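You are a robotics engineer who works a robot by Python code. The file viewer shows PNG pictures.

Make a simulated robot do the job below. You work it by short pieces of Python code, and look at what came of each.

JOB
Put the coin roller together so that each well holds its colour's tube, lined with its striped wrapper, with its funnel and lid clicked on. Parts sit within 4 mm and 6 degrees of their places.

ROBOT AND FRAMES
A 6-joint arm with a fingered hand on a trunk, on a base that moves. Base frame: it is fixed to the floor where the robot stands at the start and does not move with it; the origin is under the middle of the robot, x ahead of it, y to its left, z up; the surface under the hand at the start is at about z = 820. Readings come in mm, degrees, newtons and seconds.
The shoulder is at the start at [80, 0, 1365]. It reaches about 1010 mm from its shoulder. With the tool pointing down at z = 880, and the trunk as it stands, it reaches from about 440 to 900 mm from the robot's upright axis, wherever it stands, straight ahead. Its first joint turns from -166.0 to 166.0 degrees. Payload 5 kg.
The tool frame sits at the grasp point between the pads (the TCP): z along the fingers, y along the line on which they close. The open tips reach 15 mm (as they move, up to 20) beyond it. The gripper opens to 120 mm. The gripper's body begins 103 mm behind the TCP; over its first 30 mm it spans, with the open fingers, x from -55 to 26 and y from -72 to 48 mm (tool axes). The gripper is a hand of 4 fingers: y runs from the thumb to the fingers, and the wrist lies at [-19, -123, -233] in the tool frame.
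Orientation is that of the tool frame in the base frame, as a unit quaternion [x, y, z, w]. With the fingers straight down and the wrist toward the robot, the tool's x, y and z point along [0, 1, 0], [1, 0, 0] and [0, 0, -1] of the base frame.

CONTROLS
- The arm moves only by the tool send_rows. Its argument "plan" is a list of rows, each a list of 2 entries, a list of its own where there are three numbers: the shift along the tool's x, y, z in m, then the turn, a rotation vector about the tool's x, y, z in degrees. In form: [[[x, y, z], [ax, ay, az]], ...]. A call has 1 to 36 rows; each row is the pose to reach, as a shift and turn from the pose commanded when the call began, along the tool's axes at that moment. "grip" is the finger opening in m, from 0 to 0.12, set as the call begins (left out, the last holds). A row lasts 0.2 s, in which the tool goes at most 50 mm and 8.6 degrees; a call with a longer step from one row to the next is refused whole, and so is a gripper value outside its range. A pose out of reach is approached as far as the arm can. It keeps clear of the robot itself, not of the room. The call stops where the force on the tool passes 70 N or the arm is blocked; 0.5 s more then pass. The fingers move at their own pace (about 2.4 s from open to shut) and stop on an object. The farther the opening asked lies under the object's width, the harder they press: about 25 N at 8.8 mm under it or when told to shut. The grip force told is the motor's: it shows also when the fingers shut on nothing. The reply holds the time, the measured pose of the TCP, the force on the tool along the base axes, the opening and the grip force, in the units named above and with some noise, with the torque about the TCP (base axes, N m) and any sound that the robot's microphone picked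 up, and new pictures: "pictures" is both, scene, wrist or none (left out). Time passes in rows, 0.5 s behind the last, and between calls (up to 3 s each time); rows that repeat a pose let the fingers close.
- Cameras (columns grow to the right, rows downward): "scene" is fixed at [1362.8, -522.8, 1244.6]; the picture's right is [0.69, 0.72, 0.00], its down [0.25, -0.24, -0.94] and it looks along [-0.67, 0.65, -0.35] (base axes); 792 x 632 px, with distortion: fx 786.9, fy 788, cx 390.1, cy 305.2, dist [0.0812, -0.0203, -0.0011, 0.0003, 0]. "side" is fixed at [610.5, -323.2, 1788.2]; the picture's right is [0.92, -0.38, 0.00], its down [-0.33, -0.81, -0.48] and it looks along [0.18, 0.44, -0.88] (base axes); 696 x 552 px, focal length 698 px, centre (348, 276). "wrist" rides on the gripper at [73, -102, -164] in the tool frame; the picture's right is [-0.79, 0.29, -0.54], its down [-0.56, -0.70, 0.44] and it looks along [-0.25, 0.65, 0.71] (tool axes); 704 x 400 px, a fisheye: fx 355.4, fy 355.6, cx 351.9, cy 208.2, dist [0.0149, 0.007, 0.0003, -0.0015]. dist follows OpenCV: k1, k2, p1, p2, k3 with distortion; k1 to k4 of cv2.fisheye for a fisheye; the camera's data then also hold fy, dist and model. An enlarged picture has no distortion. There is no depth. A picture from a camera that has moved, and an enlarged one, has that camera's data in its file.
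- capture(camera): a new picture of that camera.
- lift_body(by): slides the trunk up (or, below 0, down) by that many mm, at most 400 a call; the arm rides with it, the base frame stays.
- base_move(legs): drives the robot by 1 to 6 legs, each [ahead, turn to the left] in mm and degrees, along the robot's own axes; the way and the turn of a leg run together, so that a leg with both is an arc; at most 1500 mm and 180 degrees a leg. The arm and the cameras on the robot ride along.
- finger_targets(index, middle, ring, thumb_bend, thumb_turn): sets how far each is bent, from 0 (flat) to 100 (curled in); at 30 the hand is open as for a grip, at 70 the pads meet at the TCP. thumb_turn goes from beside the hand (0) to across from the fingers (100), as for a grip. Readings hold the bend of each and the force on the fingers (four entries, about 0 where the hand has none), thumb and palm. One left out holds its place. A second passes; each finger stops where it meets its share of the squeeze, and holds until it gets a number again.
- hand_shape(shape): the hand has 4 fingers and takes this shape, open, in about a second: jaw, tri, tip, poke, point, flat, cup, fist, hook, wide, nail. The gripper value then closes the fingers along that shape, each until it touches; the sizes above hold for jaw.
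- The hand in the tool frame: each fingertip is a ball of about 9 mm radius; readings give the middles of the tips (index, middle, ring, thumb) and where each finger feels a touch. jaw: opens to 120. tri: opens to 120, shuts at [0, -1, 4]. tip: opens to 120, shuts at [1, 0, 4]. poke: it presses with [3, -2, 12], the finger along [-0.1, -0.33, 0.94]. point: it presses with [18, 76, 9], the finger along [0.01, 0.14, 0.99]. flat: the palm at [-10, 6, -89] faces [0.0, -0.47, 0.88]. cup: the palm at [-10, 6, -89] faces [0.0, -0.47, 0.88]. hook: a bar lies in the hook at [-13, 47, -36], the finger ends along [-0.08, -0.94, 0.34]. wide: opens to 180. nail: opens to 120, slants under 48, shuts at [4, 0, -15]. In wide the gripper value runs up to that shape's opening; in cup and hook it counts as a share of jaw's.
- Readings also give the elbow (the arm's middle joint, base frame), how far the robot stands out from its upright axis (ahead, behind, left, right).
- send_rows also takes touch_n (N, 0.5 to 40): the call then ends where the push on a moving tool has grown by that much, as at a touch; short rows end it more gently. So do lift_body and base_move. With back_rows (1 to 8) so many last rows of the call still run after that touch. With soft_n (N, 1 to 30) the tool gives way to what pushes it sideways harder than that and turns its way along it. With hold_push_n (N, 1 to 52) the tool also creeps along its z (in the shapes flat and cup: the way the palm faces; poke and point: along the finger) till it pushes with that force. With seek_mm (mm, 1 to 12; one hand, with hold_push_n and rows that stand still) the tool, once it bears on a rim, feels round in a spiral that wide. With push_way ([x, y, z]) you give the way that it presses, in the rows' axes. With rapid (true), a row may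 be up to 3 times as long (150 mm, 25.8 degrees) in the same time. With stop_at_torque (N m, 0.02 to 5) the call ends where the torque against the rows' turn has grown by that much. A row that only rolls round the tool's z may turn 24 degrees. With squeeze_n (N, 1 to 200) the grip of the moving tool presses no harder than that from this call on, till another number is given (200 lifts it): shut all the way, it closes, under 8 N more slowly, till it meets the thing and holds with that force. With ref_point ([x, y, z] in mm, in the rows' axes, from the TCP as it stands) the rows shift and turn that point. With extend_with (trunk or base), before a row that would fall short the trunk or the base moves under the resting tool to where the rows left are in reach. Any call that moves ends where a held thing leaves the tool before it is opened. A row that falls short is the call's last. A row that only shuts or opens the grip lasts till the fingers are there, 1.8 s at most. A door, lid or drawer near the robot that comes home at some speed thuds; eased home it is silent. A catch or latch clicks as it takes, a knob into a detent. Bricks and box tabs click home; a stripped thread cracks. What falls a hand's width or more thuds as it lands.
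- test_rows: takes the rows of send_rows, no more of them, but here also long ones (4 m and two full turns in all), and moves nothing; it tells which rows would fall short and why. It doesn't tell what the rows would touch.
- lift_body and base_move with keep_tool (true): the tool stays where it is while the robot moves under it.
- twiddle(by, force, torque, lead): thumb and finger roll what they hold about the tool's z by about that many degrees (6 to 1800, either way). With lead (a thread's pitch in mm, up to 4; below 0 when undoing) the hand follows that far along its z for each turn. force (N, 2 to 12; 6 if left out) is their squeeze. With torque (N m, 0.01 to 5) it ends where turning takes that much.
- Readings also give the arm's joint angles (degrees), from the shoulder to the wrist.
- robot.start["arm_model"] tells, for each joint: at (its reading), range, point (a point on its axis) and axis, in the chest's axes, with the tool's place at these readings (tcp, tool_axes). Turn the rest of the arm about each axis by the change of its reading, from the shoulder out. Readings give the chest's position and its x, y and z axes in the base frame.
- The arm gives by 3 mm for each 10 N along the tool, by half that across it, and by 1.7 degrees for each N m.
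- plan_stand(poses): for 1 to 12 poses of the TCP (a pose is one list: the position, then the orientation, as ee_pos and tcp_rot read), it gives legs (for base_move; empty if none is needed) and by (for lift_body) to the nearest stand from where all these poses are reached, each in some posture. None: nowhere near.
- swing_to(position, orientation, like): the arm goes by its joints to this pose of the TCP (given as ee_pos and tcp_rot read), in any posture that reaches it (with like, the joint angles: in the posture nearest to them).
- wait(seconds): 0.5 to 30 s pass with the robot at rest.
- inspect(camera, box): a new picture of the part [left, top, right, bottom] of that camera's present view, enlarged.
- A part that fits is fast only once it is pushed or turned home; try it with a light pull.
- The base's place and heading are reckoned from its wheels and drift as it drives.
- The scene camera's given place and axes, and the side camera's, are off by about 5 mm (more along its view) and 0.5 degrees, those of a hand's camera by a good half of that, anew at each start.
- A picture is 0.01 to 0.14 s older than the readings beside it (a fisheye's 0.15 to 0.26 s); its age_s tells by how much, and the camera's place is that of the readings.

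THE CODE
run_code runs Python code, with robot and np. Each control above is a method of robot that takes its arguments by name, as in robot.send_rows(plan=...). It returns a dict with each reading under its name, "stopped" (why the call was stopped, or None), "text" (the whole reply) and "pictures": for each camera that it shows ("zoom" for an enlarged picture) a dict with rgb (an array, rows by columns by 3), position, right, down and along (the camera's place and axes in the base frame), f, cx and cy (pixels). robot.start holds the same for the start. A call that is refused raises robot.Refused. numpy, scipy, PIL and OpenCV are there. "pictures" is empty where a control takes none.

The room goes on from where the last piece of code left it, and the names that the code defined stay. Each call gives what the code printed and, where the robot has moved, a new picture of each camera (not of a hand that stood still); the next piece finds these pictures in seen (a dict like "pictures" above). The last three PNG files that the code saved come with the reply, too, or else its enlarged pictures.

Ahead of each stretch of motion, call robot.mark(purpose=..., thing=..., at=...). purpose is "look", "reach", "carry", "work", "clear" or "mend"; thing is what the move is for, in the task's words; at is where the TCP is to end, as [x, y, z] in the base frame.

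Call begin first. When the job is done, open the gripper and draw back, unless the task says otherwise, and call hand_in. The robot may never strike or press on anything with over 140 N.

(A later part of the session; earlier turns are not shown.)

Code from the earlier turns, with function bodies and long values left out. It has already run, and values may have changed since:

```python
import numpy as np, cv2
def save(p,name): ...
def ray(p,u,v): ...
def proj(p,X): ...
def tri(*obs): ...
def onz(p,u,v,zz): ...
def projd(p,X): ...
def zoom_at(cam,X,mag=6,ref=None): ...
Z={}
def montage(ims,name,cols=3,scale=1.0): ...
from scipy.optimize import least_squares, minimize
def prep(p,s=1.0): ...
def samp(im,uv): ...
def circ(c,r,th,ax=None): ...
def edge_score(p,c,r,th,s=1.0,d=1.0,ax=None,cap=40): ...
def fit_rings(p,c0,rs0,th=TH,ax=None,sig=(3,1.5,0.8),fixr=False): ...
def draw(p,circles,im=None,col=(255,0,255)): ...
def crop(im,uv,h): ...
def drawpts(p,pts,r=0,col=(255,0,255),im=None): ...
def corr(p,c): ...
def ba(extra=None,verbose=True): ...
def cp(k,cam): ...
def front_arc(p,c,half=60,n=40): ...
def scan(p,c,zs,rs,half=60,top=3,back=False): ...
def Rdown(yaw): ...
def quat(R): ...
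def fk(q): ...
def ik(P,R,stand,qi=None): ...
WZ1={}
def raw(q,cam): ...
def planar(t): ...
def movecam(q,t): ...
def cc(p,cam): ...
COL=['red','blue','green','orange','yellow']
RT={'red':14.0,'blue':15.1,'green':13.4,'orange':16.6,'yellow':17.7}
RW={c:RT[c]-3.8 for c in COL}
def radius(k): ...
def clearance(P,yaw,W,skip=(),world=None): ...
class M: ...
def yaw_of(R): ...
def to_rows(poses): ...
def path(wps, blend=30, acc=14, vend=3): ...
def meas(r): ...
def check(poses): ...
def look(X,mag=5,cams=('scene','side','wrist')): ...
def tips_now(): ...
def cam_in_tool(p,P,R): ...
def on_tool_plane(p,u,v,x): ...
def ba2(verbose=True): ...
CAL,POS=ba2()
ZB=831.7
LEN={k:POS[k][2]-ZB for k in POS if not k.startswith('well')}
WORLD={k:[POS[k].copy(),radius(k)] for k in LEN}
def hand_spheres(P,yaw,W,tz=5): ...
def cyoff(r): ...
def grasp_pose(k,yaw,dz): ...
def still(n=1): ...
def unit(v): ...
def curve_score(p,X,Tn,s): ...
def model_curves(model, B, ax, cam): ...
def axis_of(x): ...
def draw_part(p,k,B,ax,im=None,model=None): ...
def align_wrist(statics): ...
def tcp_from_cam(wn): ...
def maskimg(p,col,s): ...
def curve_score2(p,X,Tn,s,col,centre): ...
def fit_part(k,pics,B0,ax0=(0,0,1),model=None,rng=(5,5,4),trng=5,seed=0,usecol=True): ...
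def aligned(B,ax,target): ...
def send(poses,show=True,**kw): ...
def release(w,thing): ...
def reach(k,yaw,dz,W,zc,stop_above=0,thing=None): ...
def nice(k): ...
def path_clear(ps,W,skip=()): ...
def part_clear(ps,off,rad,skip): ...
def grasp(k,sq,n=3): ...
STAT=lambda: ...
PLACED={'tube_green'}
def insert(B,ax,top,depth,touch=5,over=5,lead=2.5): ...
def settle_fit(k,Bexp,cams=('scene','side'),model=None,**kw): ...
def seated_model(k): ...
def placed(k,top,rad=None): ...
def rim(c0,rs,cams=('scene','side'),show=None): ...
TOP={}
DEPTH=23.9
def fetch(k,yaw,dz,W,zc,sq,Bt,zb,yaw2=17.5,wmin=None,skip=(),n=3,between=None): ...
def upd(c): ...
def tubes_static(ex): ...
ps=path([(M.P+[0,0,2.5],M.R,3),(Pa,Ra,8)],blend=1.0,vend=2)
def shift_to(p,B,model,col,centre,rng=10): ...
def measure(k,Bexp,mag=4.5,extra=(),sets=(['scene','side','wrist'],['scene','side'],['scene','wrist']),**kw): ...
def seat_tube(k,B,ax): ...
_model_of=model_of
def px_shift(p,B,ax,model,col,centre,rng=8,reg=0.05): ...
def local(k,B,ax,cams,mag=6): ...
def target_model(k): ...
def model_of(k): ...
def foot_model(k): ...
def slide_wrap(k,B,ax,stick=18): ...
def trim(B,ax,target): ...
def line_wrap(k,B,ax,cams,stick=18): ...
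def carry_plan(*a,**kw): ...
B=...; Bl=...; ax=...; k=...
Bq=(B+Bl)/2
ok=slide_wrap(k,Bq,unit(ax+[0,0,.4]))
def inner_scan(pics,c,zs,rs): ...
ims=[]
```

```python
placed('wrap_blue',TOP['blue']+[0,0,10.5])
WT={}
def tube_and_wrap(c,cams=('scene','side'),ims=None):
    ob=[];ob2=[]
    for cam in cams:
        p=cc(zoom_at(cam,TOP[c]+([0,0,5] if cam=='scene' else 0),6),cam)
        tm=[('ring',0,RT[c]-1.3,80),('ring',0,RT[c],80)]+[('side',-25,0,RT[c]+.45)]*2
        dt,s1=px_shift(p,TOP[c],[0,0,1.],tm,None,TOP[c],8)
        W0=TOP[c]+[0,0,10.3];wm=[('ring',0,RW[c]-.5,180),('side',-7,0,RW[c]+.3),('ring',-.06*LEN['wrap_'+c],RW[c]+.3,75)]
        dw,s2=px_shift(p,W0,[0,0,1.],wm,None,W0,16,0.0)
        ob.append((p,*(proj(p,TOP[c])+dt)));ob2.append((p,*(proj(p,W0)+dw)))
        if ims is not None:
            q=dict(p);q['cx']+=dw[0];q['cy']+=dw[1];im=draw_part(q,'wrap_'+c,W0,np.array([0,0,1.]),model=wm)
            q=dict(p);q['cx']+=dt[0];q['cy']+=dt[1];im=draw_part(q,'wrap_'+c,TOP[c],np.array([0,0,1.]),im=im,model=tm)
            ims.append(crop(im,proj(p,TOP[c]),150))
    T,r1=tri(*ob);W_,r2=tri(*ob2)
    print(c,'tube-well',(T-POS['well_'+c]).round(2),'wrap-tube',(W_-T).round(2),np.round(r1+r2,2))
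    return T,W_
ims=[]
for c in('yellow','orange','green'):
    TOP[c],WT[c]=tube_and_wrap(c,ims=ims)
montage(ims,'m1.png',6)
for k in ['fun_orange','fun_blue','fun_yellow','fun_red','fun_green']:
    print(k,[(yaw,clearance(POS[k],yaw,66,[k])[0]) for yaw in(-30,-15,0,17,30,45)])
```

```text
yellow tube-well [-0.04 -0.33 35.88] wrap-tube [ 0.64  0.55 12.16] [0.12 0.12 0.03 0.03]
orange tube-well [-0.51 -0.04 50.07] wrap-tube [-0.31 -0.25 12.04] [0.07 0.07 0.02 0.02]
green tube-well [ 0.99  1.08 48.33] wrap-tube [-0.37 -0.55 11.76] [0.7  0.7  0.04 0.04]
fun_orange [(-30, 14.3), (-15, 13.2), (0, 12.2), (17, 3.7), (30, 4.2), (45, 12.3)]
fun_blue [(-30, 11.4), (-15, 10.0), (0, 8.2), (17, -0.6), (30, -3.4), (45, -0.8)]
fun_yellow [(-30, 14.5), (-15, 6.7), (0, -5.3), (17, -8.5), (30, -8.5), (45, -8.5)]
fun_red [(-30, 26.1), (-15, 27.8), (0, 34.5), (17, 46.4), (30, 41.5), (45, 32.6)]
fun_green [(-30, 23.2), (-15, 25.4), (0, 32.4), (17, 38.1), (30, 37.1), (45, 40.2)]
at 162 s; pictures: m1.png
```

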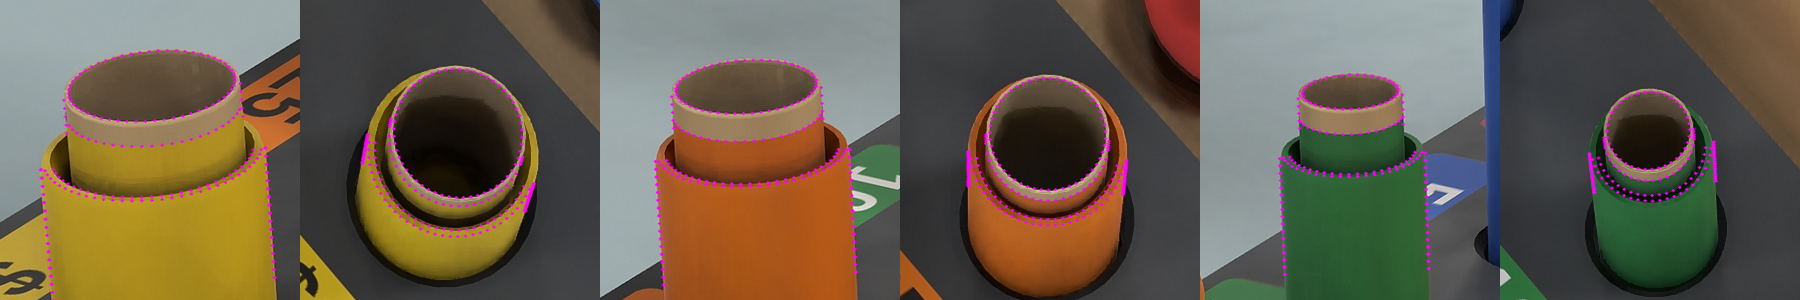

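```python
TOP['green']=POS['well_green']+[0.72,0.22,48.14]
for c in COL:WORLD['wrap_'+c]=[TOP[c]+[0,0,12.1],RW[c]+.3]
def tube_and_wrap(c,cams=('scene','side'),ims=None):
    ob=[];ob2=[]
    for cam in cams:
        p=cc(zoom_at(cam,TOP[c]+([0,0,5] if cam=='scene' else 0),6),cam)
        tm=[('ring',0,RT[c]-1.3,80)]*2+[('side',-25,0,RT[c]+.45)]*3
        dt,s1=px_shift(p,TOP[c],[0,0,1.],tm,None,TOP[c],5,0.3)
        W0=TOP[c]+[0,0,12.1];wm=[('ring',0,RW[c]-.5,180),('side',-7,0,RW[c]+.3),('ring',-.06*LEN['wrap_'+c],RW[c]+.3,75)]
        dw,s2=px_shift(p,W0,[0,0,1.],wm,None,W0,14,0.0)
        ob.append((p,*(proj(p,TOP[c])+dt)));ob2.append((p,*(proj(p,W0)+dw)))
        if ims is not None:
            q=dict(p);q['cx']+=dw[0];q['cy']+=dw[1];im=draw_part(q,'wrap_'+c,W0,np.array([0,0,1.]),model=wm)
            q=dict(p);q['cx']+=dt[0];q['cy']+=dt[1];im=draw_part(q,'wrap_'+c,TOP[c],np.array([0,0,1.]),im=im,model=tm)
            ims.append(crop(im,proj(p,TOP[c]),150))
    T,r1=tri(*ob);W_,r2=tri(*ob2)
    print(c,'tube-well',(T-POS['well_'+c]).round(2),'wrap-tube',(W_-T).round(2),np.round(r1+r2,2))
    return T,W_
TOP['green'],WT['green']=tube_and_wrap('green')
def model_of(k):
    t,c=k.split('_');Lk=LEN[k]
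    if t=='wrap':return [('ring',Lk,RW[c]-.45,180),('side',1,Lk,RW[c]+.3),('ring',-0.1,RW[c]+.15,85)]+[('ring',f*Lk,RW[c]+.3,75) for f in(.06,.22,.4,.6,.78)]
    if t=='fun':return [('ring',Lk,27,180),('ring',Lk,24,180),('side',0.5,22,RT[c]+3.95),('ring',0,RT[c]+3.95,88),('side',Lk-7,Lk,27)]
    return _model_of(k)
def skipset(*cs): return [t+'_'+c for c in cs for t in('tube','wrap')]
r=release(35,'blue striped wrapper')
k='fun_orange'
r=fetch(k,-5,0,66,972,18,lambda:TOP['orange']+[0.7,-0.8,16],940,yaw2=0,skip=skipset('blue','orange'),wmin=44)
B,ax=measure(k,TOP['orange']+[0,0,16],sets=[['scene','side','wrist'],['scene','side']],mag=4.5)
print('bottom-rim',(B-TOP['orange']).round(2))
Bl=local(k,B,ax,('scene','side','wrist'))
```

```text
green tube-well [ 0.69  0.35 47.99] wrap-tube [-0.07  0.18 12.1 ] [0.11 0.11 0.03 0.03]
t 163.5 n 1 ee [681.0, 74.4, 938.5] err [ 0.1 -0.4 -0.3] rot [-0.   0.  -0.1] F [-0.3, -0.4, 0.3] w 34.0 g 0.0 ff [0.0, 0.0, 0.1, 0.0, 0.0, 0.0] ['mean force: [-0.14, 0.17, 0.47]']
reach clearance (16.4, 'fun_red')
t 166.3 n 12 ee [756.6, 108.8, 878.0] err [-1.3 -0.3 -0.7] rot [-0.5  0.   0.1] F [0.6, -0.1, 0.2] w 63.9 g 0.0 ff [0.0, 0.0, 0.0, 0.0, 0.8, 0.0] ['touch: [-, -, -, [-8.0, -47.9, 11.5]]']
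Traceback (most recent call last):
  File "code51", line 29, in <module>
    r=fetch(k,-5,0,66,972,18,lambda:TOP['orange']+[0.7,-0.8,16],940,yaw2=0,skip=skipset('blue','orange'),wmin=44)
  File "code32", line 10, in fetch
    assert not r['stopped'] and np.linalg.norm(r['ft_force'])<3 and max(r['finger forces'])<0.6
           ^^^^^^^^^^^^^^^^^^^^^^^^^^^^^^^^^^^^^^^^^^^^^^^^^^^^^^^^^^^^^^^^^^^^^^^^^^^^^^^^^^^^
AssertionError
at 166 s; pictures: scene, wrist, side, 460_zoom.png, 461_zoom.png
```

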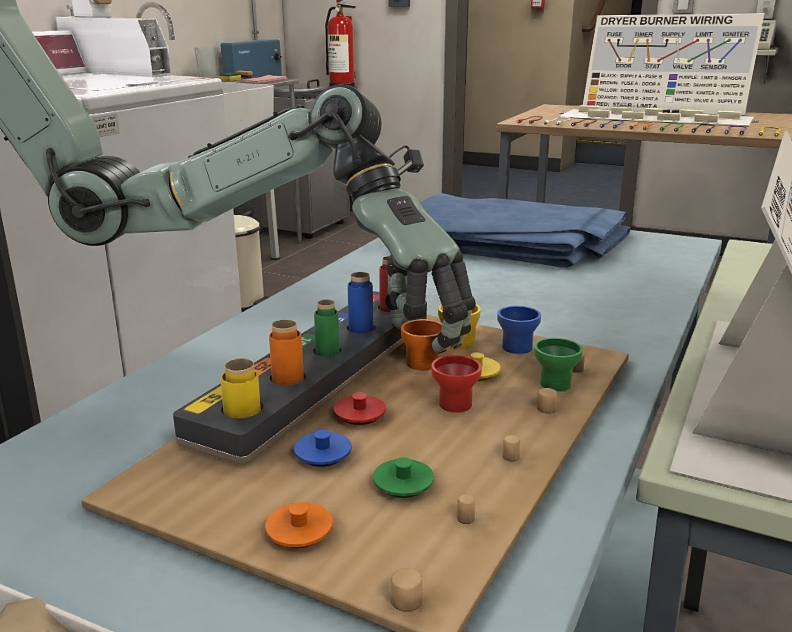

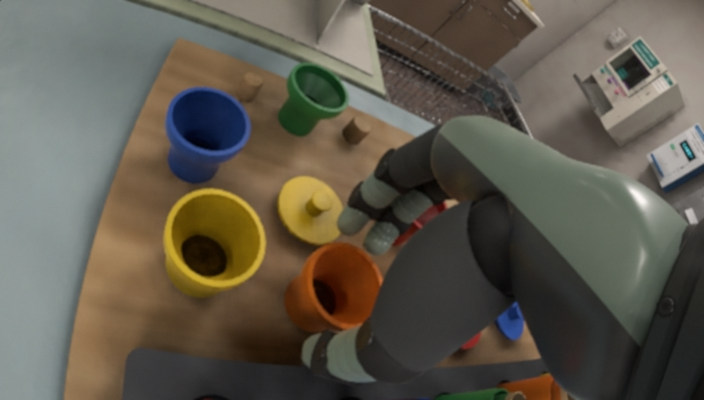

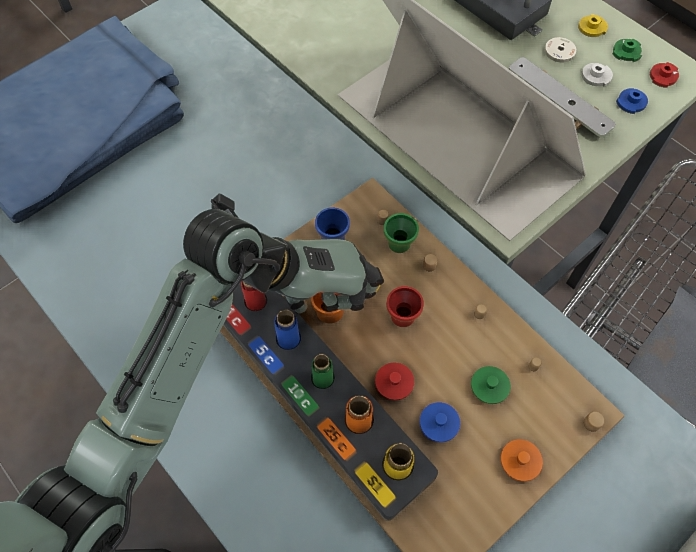

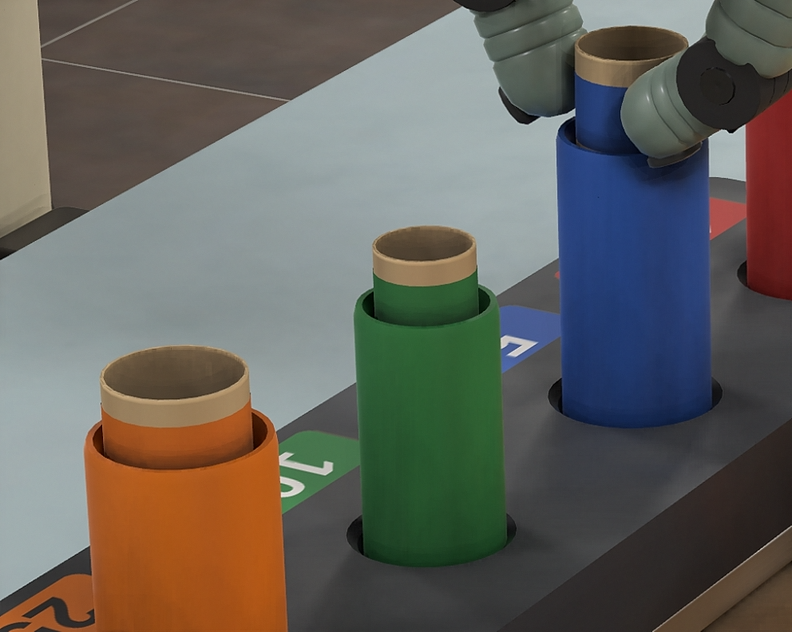

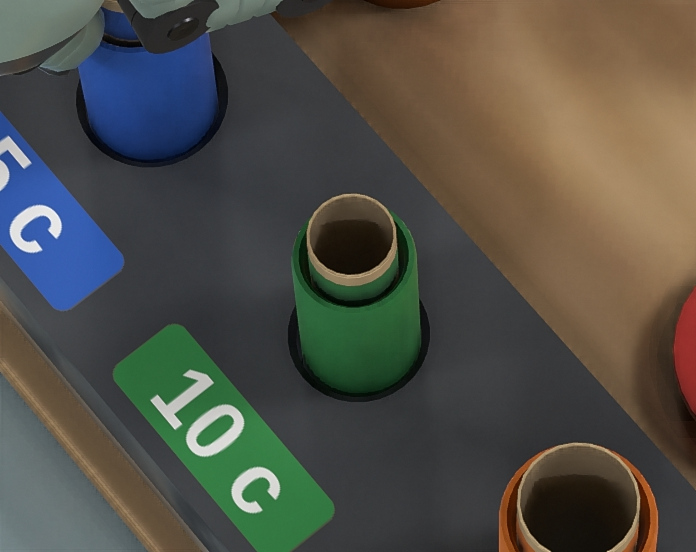

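```python
r=grasp(k,18)
assert r['grip_width']>44
ps=carry_plan(k,TOP['orange']+[0.7,-0.8,16],942,0,skipset('orange'))
robot.mark(purpose='carry',thing=nice(k),at=ps[-1][0].round().tolist())
r=send(ps);print(r['fingertips'])
B,ax=measure(k,TOP['orange']+[0,0,16],sets=[['scene','side','wrist'],['scene','side']],mag=4.5)
print('bottom-rim',(B-TOP['orange']).round(2))
Bl=local(k,B,ax,('scene','side','wrist'))
```

```text
t 168.2 n 3 ee [756.3, 108.8, 878.3] err [-1.6 -0.3 -0.4] rot [-0.2 -0.1 -0.1] F [-0.6, -0.2, 0.3] w 43.3 g 17.5 ff [8.3, 9.5, 0.1, 0.0, 17.8, 0.0] ['mean force: [0.03, -0.11, 0.2]', 'touch: [[9.1, 25.8, 5.7], [-8.8, 26.7, 4.9], -, [1.5, -25.1, 4.1]]']
tips [[12.6, 31.9, 5.0], [-10.5, 32.3, 5.7], [-33.1, -7.2, -75.3], [0.4, -32.0, 3.5]]
Traceback (most recent call last):
  File "code52", line 3, in <module>
    assert r['grip_width']>44
           ^^^^^^^^^^^^^^^^^^
AssertionError
at 168 s; pictures: scene, wrist, side
```

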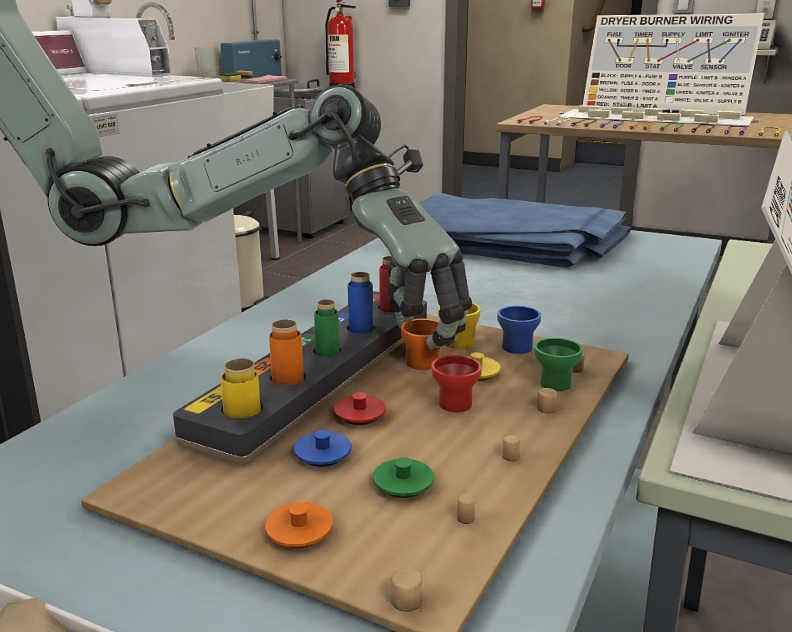

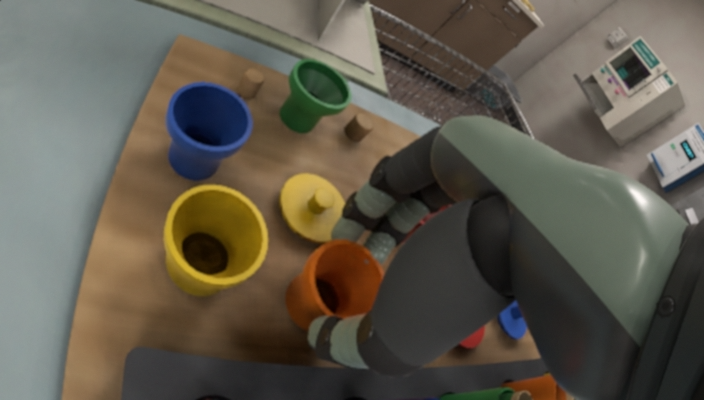

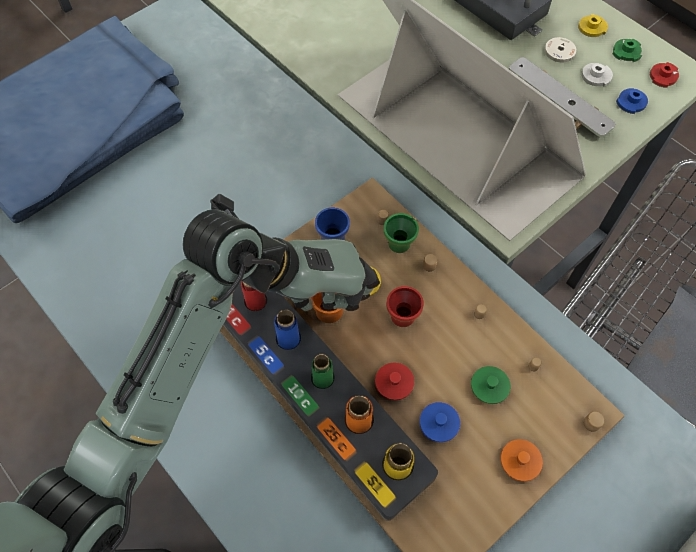

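```python
ps=carry_plan(k,TOP['orange']+[0.7,-0.8,16],942,0,skipset('orange'))
robot.mark(purpose='carry',thing=nice(k),at=ps[-1][0].round().tolist())
r=send(ps);print(r['fingertips'])
B,ax=measure(k,TOP['orange']+[0,0,16],sets=[['scene','side','wrist'],['scene','side']],mag=4.5)
print('bottom-rim',(B-TOP['orange']).round(2))
Bl=local(k,B,ax,('scene','side','wrist'))
```

```text
part clearance (16.1, 'wrap_green') hand (18.9, 'tube_blue')
t 170.9 n 12 ee [727.7, -73.9, 979.1] err [-0.5 -0.6  0.4] rot [-0.2  0.2  0. ] F [-0.8, -0.4, 0.3] w 43.1 g 18.4 ff [8.4, 9.5, 0.1, 0.0, 17.6, 0.0] ['touch: [[9.3, 26.4, 4.9], [-9.6, 25.8, 4.9], -, [0.8, -24.9, 3.8]]']
[[12.6, 31.9, 5.0], [-10.5, 32.3, 5.7], [-34.6, -5.4, -78.4], [0.4, -32.0, 3.5]]
wrist shift [-2.41 -0.77 -1.53] 4 px [-2.4  1.6] tcp-cmd [-2.8  1.2 -1.1]
['scene', 'side', 'wrist'] bottom-exp [-1.82 -0.87  0.66] tilt [ 1.   -0.04] 3274
['scene', 'side'] bottom-exp [-4.82  1.3  -0.68] tilt [ 1.08 -0.05] 2216
bottom-rim [-1.82 -0.87 16.66]
   scene target px [ 0.5 -0.1] 7.1 part px [-0.2  0.2] 8.1
   side target px [-2.3 39. ] 4.2 part px [-12.2   9.9] 2.8
   wrist target px [ 1.3 -9.9] 4.8 part px [-0.8 -0. ] 4.7
local foot-target [-3.21 -0.84 16.24] res [0.75 1.93 1.37]
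at 171 s; pictures: scene, wrist, side, m1.png, m2.png
```

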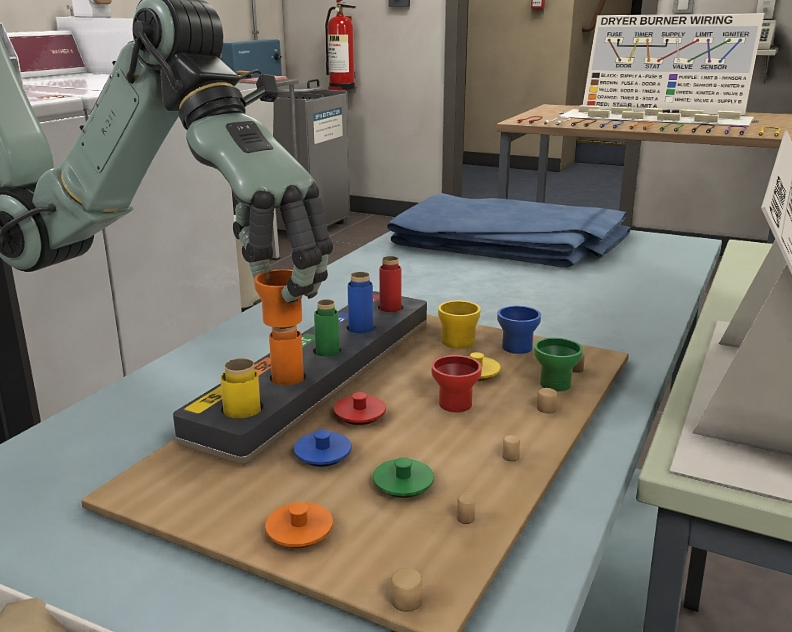

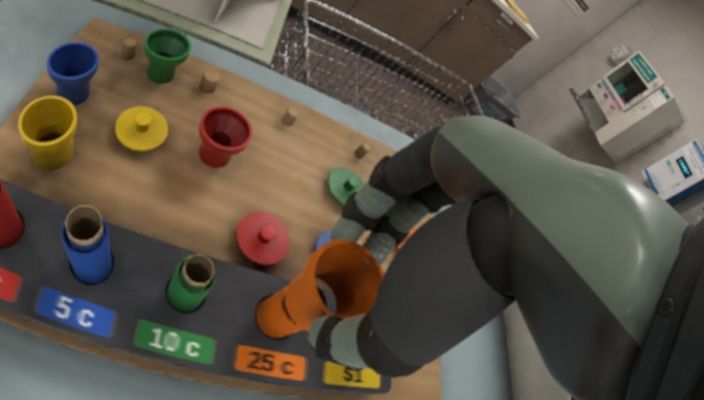

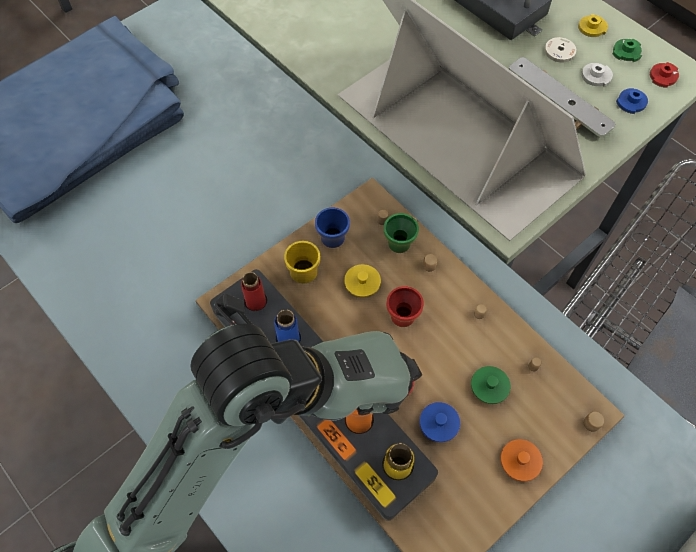

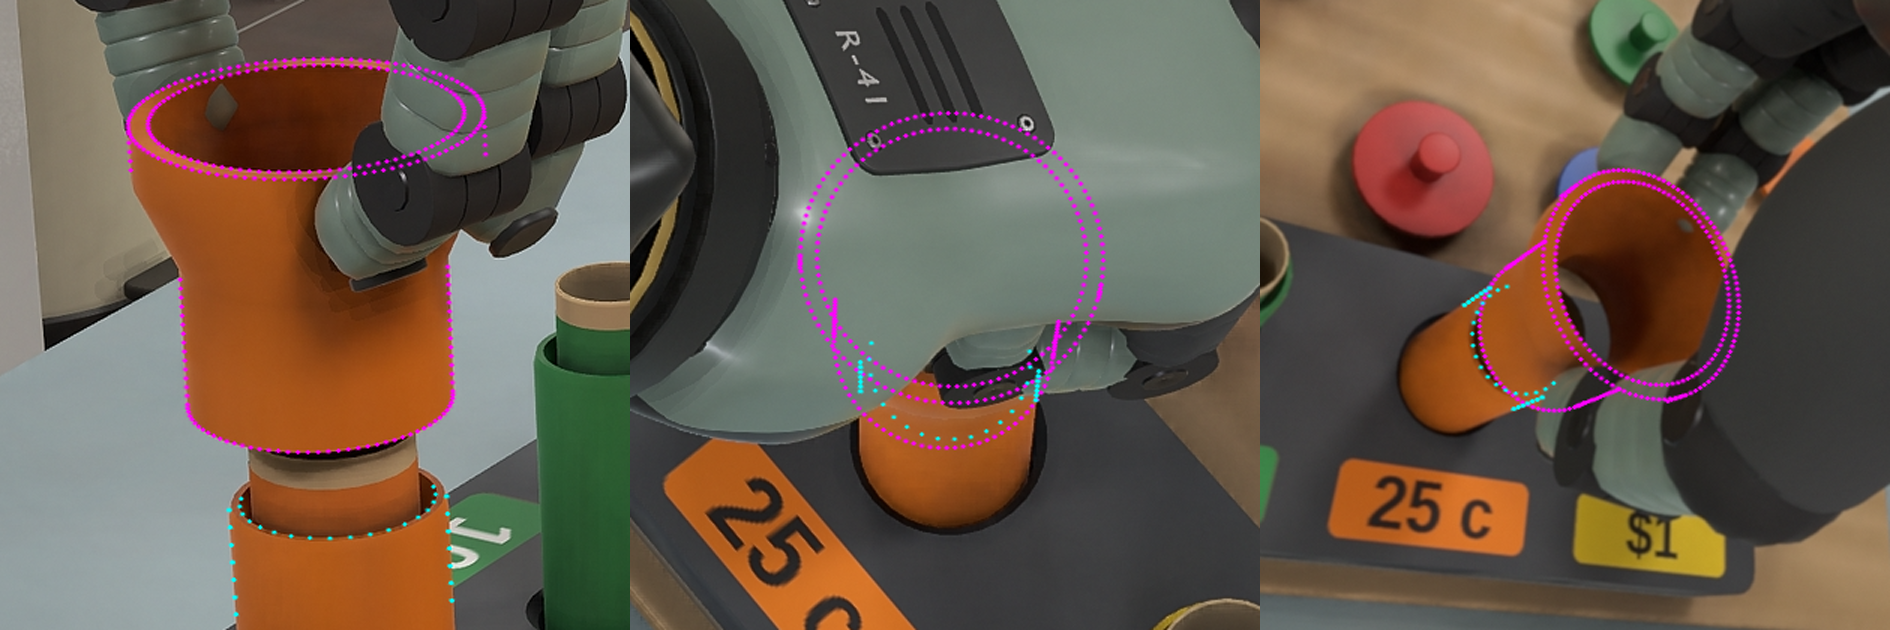

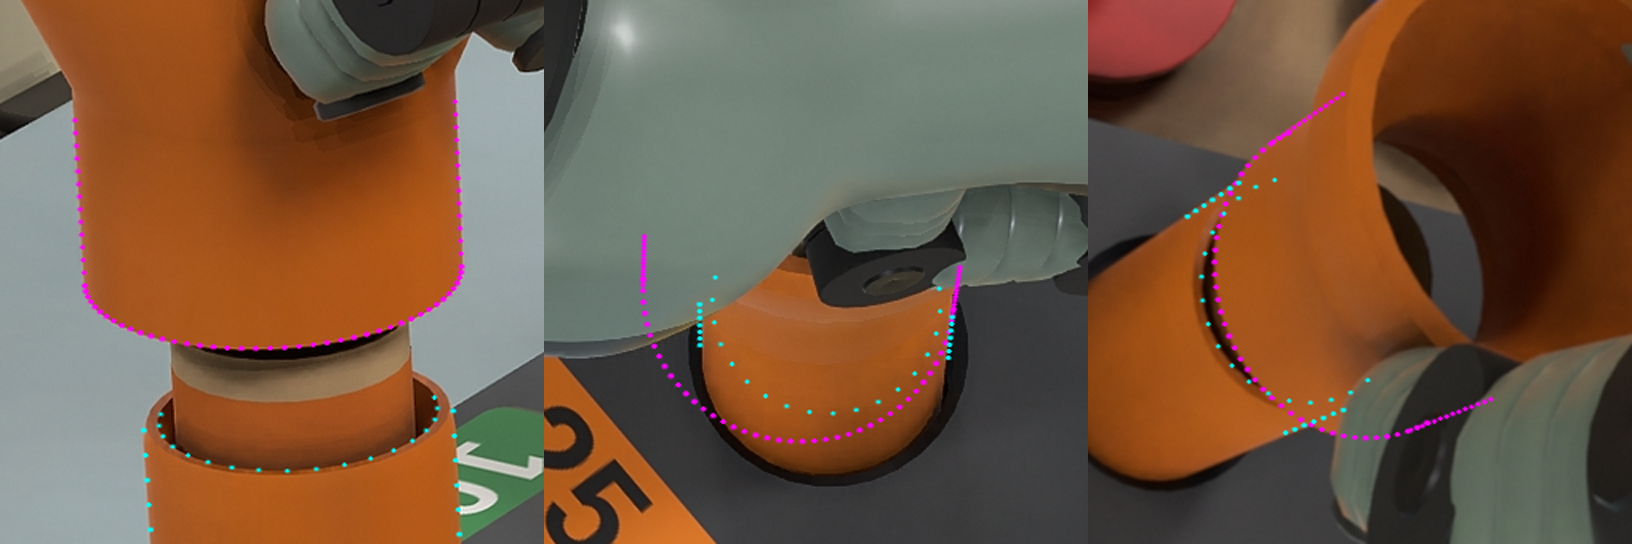

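```python
def lower_fun(k,B,ax,touch=4):
    c=k.split('_')[1];aim=TOP[c]+np.r_[(WT[c]-TOP[c])[:2]*0.5,0]
    Pa,Ra=aligned(B,ax,aim);h=B[2]-aim[2];M.z0=Pa[2];M.xy0=Pa[:2].copy()
    ps=path([(Pa+[0,0,min(h-1.5,12)],Ra,4),(Pa+[0,0,4],None,4),(Pa-[0,0,13],None,3)],blend=1.0,vend=2)
    r=send(ps,touch_n=touch);print('foot below rim (by reading)',round(Pa[2]-r['ee_pos'][2],1),r['torque'])
    return r
def fun_pose(k,dz=0,cams=('scene',),name='m1.png',mag=6):
    # funnel standing on its tube's axis: height and lean from the scene camera
    c=k.split('_')[1];B0=TOP[c]+[0,0,dz];Lk=look(B0+[0,0,15],mag,('scene','wrist'));p=Lk['scene']
    B,ax=fit_part(k,[p],B0,rng=(2,2,8),trng=4)
    o=p['position'];d=unit(B-o);n=unit(np.r_[d[:2],0]);Bc=B+d*((TOP[c]-B)@n)/(d@n)
    print(k,'foot-rim',(Bc-TOP[c]).round(2),'tilt',np.degrees(ax[:2]).round(2))
    montage([draw_part(p,k,B,ax),Lk['wrist']['rgb']],name,2);return Bc,ax
r=lower_fun(k,B,ax)
Bc,axc=fun_pose(k,r['ee_pos'][2]-M.z0)
```

```text
t 172.8 n 10 ee [729.1, -72.5, 963.7] err [ 0.   0.1 14.6] rot [-0.1 -0.1 -0. ] F [-0.2, 0.0, 0.8] w 43.1 g 18.1 ff [8.3, 9.6, 0.0, 0.1, 17.7, 0.0] ['touch: [[10.4, 26.4, 5.5], [-8.9, 26.3, 4.6], -, [1.2, -24.7, 4.1]]', 'stopped in row 7: the force on the tool changed by as much as was asked; the commanded pose now lies on the ro']
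foot below rim (by reading) -1.6 [0.01, 0.03, 0.0]
fun_orange foot-rim [0.62 0.87 2.  ] tilt [-0.19  0.27]
at 173 s; pictures: scene, wrist, side, m1.png
```

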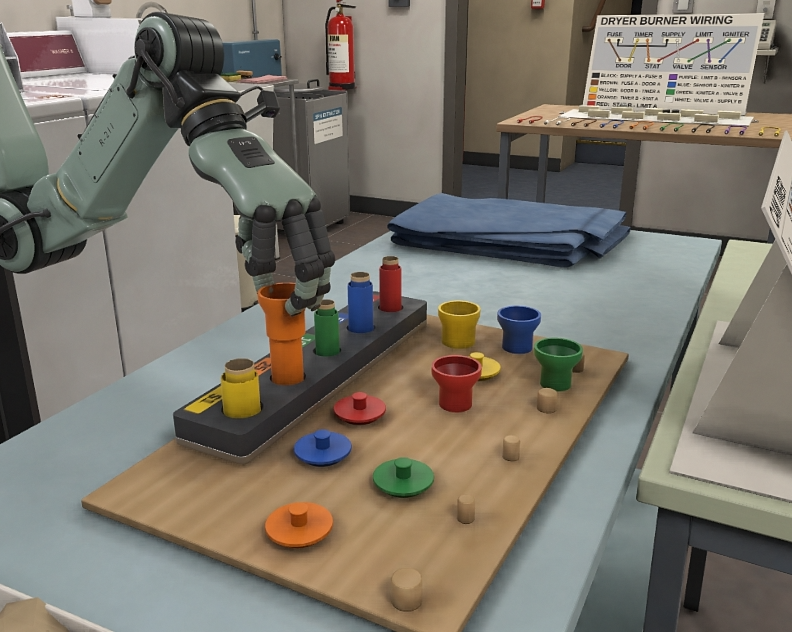

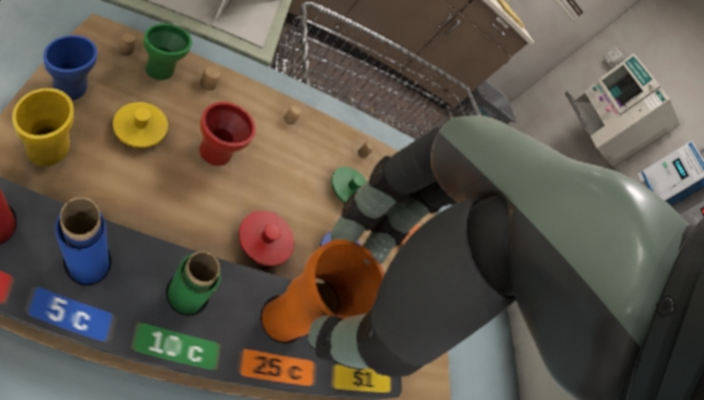

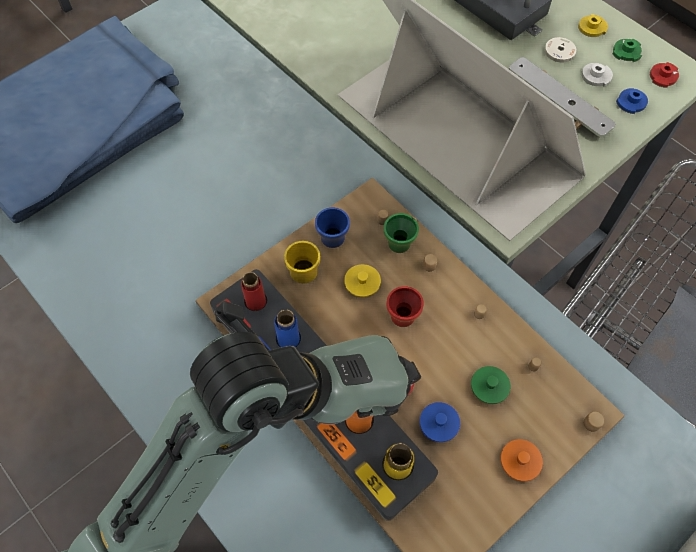

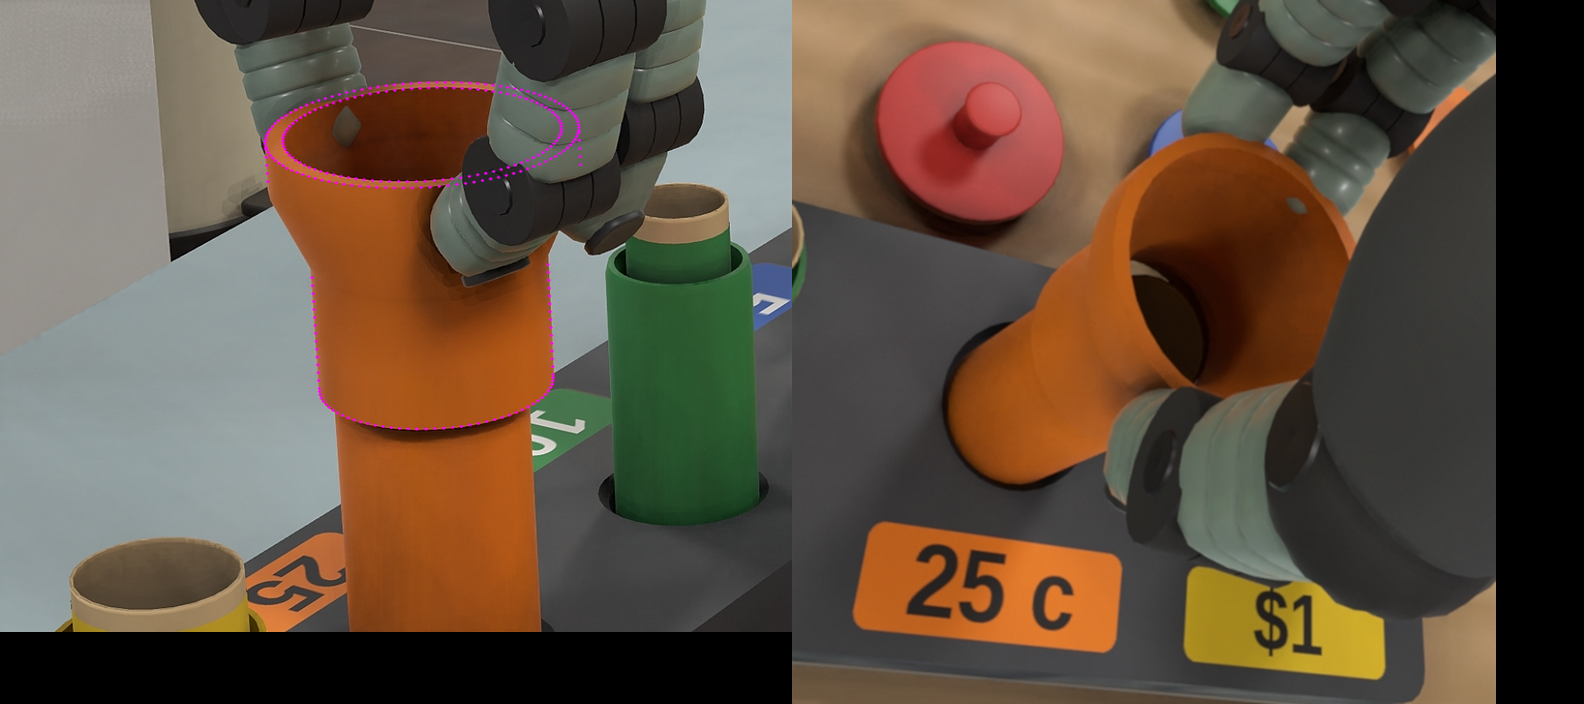

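```python
def target_model(k):
    t,c=k.split('_')
    if t=='tube':return POS['well_'+c],[('ring',0,RT[c]+3,180)],None,POS['well_'+c]
    if t=='wrap':return TOP[c],[('ring',0,RT[c]-1.3,115)]*2+[('side',-14,0,RT[c]+.4)]*2,None,TOP[c]-[0,0,10]
    if t=='fun':
        h=LEN['tube_'+c]-DEPTH
        return TOP[c],[('side',-h+3,-8,RT[c]+.45),('ring',-h-1.5,RT[c]+.45,80)],None,TOP[c]-[0,0,h/2]
    return FTOP[c],[('ring',0,27,130),('ring',0,24,130),('side',-7,0,27),('side',-46,-25,RT[c]+3.9)],None,FTOP[c]-[0,0,20]
def wrist_pic(X,mag,statics):
    # wrist zoom with its place refined (6 dof) on things that stand still
    wn=robot.capture(camera='wrist')['pictures']['wrist'];items=[]
    for B_,m in statics:
        u,v=projd(wn,B_)[0]
        if 20<u<690 and 20<v<385:
            p=cc(zoom_at('wrist',B_,4,ref={'wrist':wn}),'wrist');X_,T_=model_curves(m,np.array(B_,float),np.array([0,0,1.]),p['position'])
            for s in(3,1.5,1):prep(p,s)
            items.append((p,X_,T_))
    def f(x,s): return -sum(curve_score(corr(p,x),X_,T_,s) for p,X_,T_ in items)+1.0*(x[:3]@x[:3]/4+x[3:]@x[3:]/0.1)
    x=np.zeros(6)
    for s in(3,1.5,1):x=minimize(f,x,args=(s,),method='Nelder-Mead',options=dict(initial_simplex=np.vstack([x,x+np.diag([.3,.3,.3,.05,.05,.05])*s]),xatol=.01,fatol=.05,maxfev=900)).x
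    print('wrist corr',x.round(2),len(items))
    return corr(cc(zoom_at('wrist',X,mag,ref={'wrist':wn}),'wrist'),x)
FTOP={}
def statics(held):
    out=[];hc=held.split('_')[1]
    for c in COL:
        h=LEN['tube_'+c]-DEPTH
        out.append((POS['well_'+c],[('ring',0,RT[c]+3,80)]))
        if c in FTOP:
            out.append((FTOP[c]-[0,0,47],[('side',-h+13,-2,RT[c]+.45)]))
            if 'lid_'+c not in PLACED and c!=hc:out.append((FTOP[c],[('ring',0,24,180),('ring',0,27,180)]))
        else:
            out.append((TOP[c],[('side',-h+3,-10,RT[c]+.45)]))
            if c!=hc and c in WT:out.append((WT[c],[('ring',0,RW[c]-.5,180)]))
        if 'fun_'+c not in PLACED and 'fun_'+c!=held:out.append((POS['fun_'+c],[('ring',0,24,180),('ring',0,27,180)]))
        if 'lid_'+c not in PLACED and 'lid_'+c!=held:out.append((POS['lid_'+c]-[0,0,13.9],[('ring',0,27.9,180)]))
    return out
def measure2(k,Bexp,side=False,mag=5.5,**kw):
    Bexp=np.array(Bexp,float);X=Bexp+[0,0,LEN[k]*.3]
    Lk=look(X,mag,('scene','side') if side else ('scene',));Lk['wrist']=wrist_pic(X,3,statics(k))
    B,ax=fit_part(k,list(Lk.values()),Bexp,**kw);tb,tm,_,_=target_model(k);ims=[]
    print(k,'foot-target',(B-tb).round(2),'tilt',np.degrees(ax[:2]).round(2),round(fit_part.score))
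    for c in Lk:
        im=draw_part(Lk[c],k,B,ax,model=kw.get('model'))
        for u,v in proj(Lk[c],model_curves(tm,np.array(tb,float),np.array([0,0,1.]),Lk[c]['position'])[0])[::2]:cv2.circle(im,(int(u*16),int(v*16)),12,(0,255,255),-1,cv2.LINE_AA,4)
        ims.append(cv2.resize(crop(im,proj(Lk[c],X),220),None,fx=1.4,fy=1.4,interpolation=cv2.INTER_CUBIC))
    montage(ims,'m1.png',len(ims));M.L=Lk
    return B,ax
B,ax=measure2(k,TOP['orange']+[0,0,2],rng=(3,3,3),trng=3)
print('foot-wrapper',(B-WT['orange']).round(2))
```

```text
wrist corr [-0.93  2.7  -0.65 -0.03 -0.03 -0.02] 19
fun_orange foot-target [0.8  0.65 2.14] tilt [-0.09  0.23] 2599
foot-wrapper [ 1.11  0.91 -9.9 ]
at 173 s; pictures: m1.png
```

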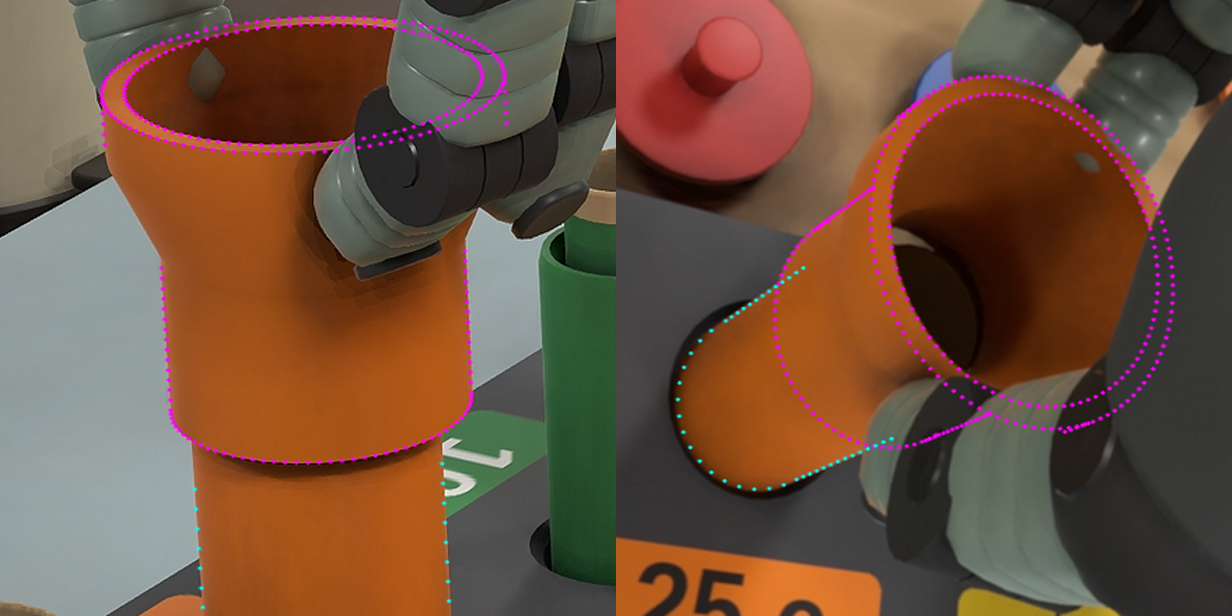

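```python
def relower(k,B,ax,touch=4,gain=1.0):
    c=k.split('_')[1];aim=TOP[c]+np.r_[(WT[c]-TOP[c])[:2]*0.6,0]
    d=np.r_[(aim-B)[:2]*gain,0];h=B[2]-aim[2];P=M.P.copy();M.z0=P[2]-h;R=M.R
    up=max(3.2-h,0)
    ps=[(P+[0,0,up]+d*.3,R),(P+[0,0,up]+d,R),(P+[0,0,up-.5]+d,R)]+[(P+d+[0,0,zz],R) for zz in np.arange(up-3,-h-13.5,-3)]
    r=send(ps,touch_n=touch);print('foot below rim (by reading)',round(M.z0-r['ee_pos'][2],1),r['torque'])
    return r
robot.mark(purpose='mend',thing=nice(k),at=(M.P-[1,1,12]).round().tolist())
r=relower(k,B,ax)
B,ax=measure2(k,TOP['orange']+[0,0,r['ee_pos'][2]-M.z0],rng=(3,3,4),trng=3)
```

```text
t 174.5 n 8 ee [727.7, -75.2, 963.8] err [-0.4 -1.8 14. ] rot [-0.1 -0.1 -0. ] F [0.9, 0.3, 0.9] w 44.2 g 17.9 ff [11.1, 10.1, 0.0, 0.0, 18.9, 0.1] ['touch: [[8.3, 26.2, 4.1], [-8.7, 25.1, 4.1], -, [0.8, -25.5, 3.5]]', 'stopped in row 6: the force on the tool changed by as much as was asked; the commanded pose now lies on the ro']
foot below rim (by reading) -2.2 [0.0, -0.01, -0.04]
wrist corr [-0.62  1.07  0.63  0.06 -0.1   0.02] 19
fun_orange foot-target [0.52 0.3  1.76] tilt [-0.79 -2.02] 2487
at 175 s; pictures: scene, wrist, side, m1.png
```

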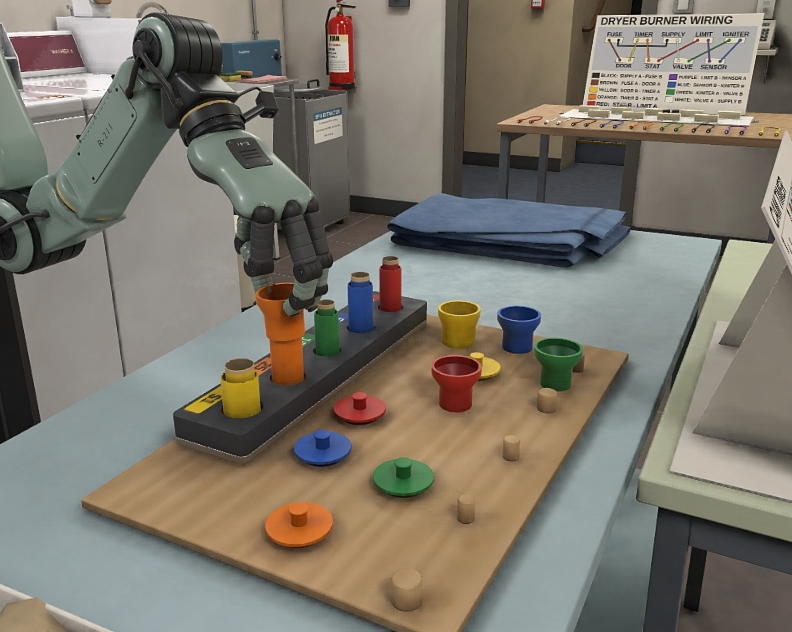

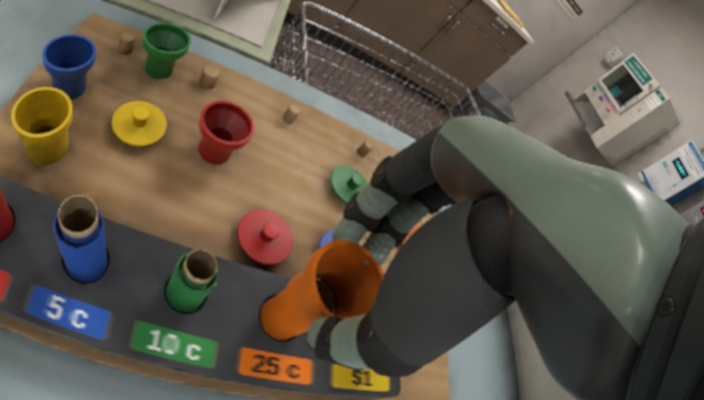

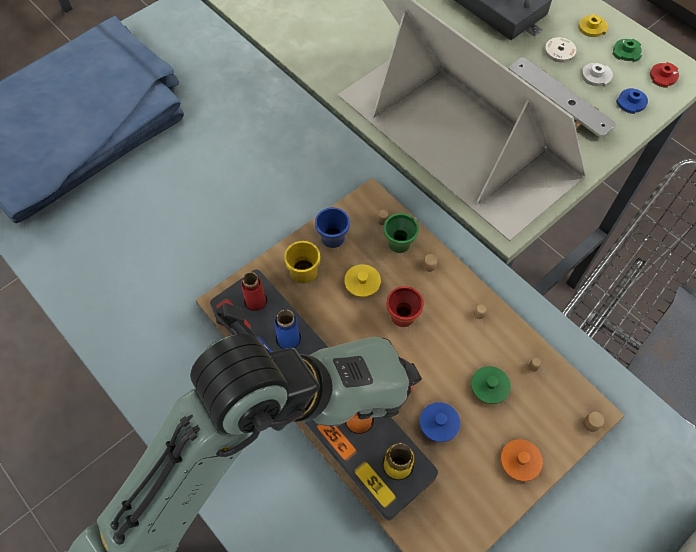

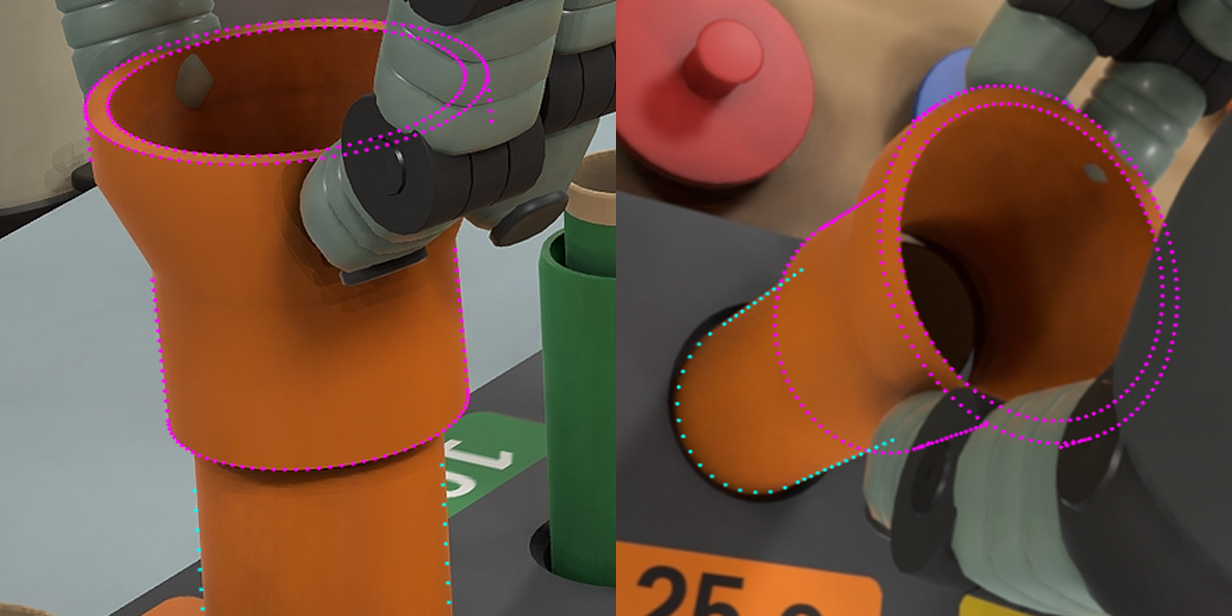

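```python
pw=wrist_pic(B+ax*12,6,statics(k));c='orange'
def enh(im,g=0.45): return (255*(im/255.)**g).astype(np.uint8)
uv=proj(pw,B+ax*12);im0=enh(pw['rgb'])
im1=draw(pw,[(B+ax*10,RT[c]-2.3,ax)],im0.copy(),(255,0,255));im1=draw(pw,[(WT[c],RW[c]-.5)],im1,(0,255,255))
montage([cv2.resize(crop(i,uv,120),None,fx=3.2,fy=3.2,interpolation=cv2.INTER_CUBIC) for i in(im0,im1)],'m1.png',2)
for nme,dv in(('+x',[1,0,0]),('+y',[0,1,0]),('+z',[0,0,1])):print(nme,((proj(pw,B+ax*12+dv)-uv)*3.2).round(1))
```

```text
wrist corr [-0.62  1.04  0.61  0.05 -0.1   0.02] 19
+x [  9.7 -24.7]
+y [-23.3 -14.3]
+z [14.1 -8. ]
at 175 s; pictures: m1.png
```

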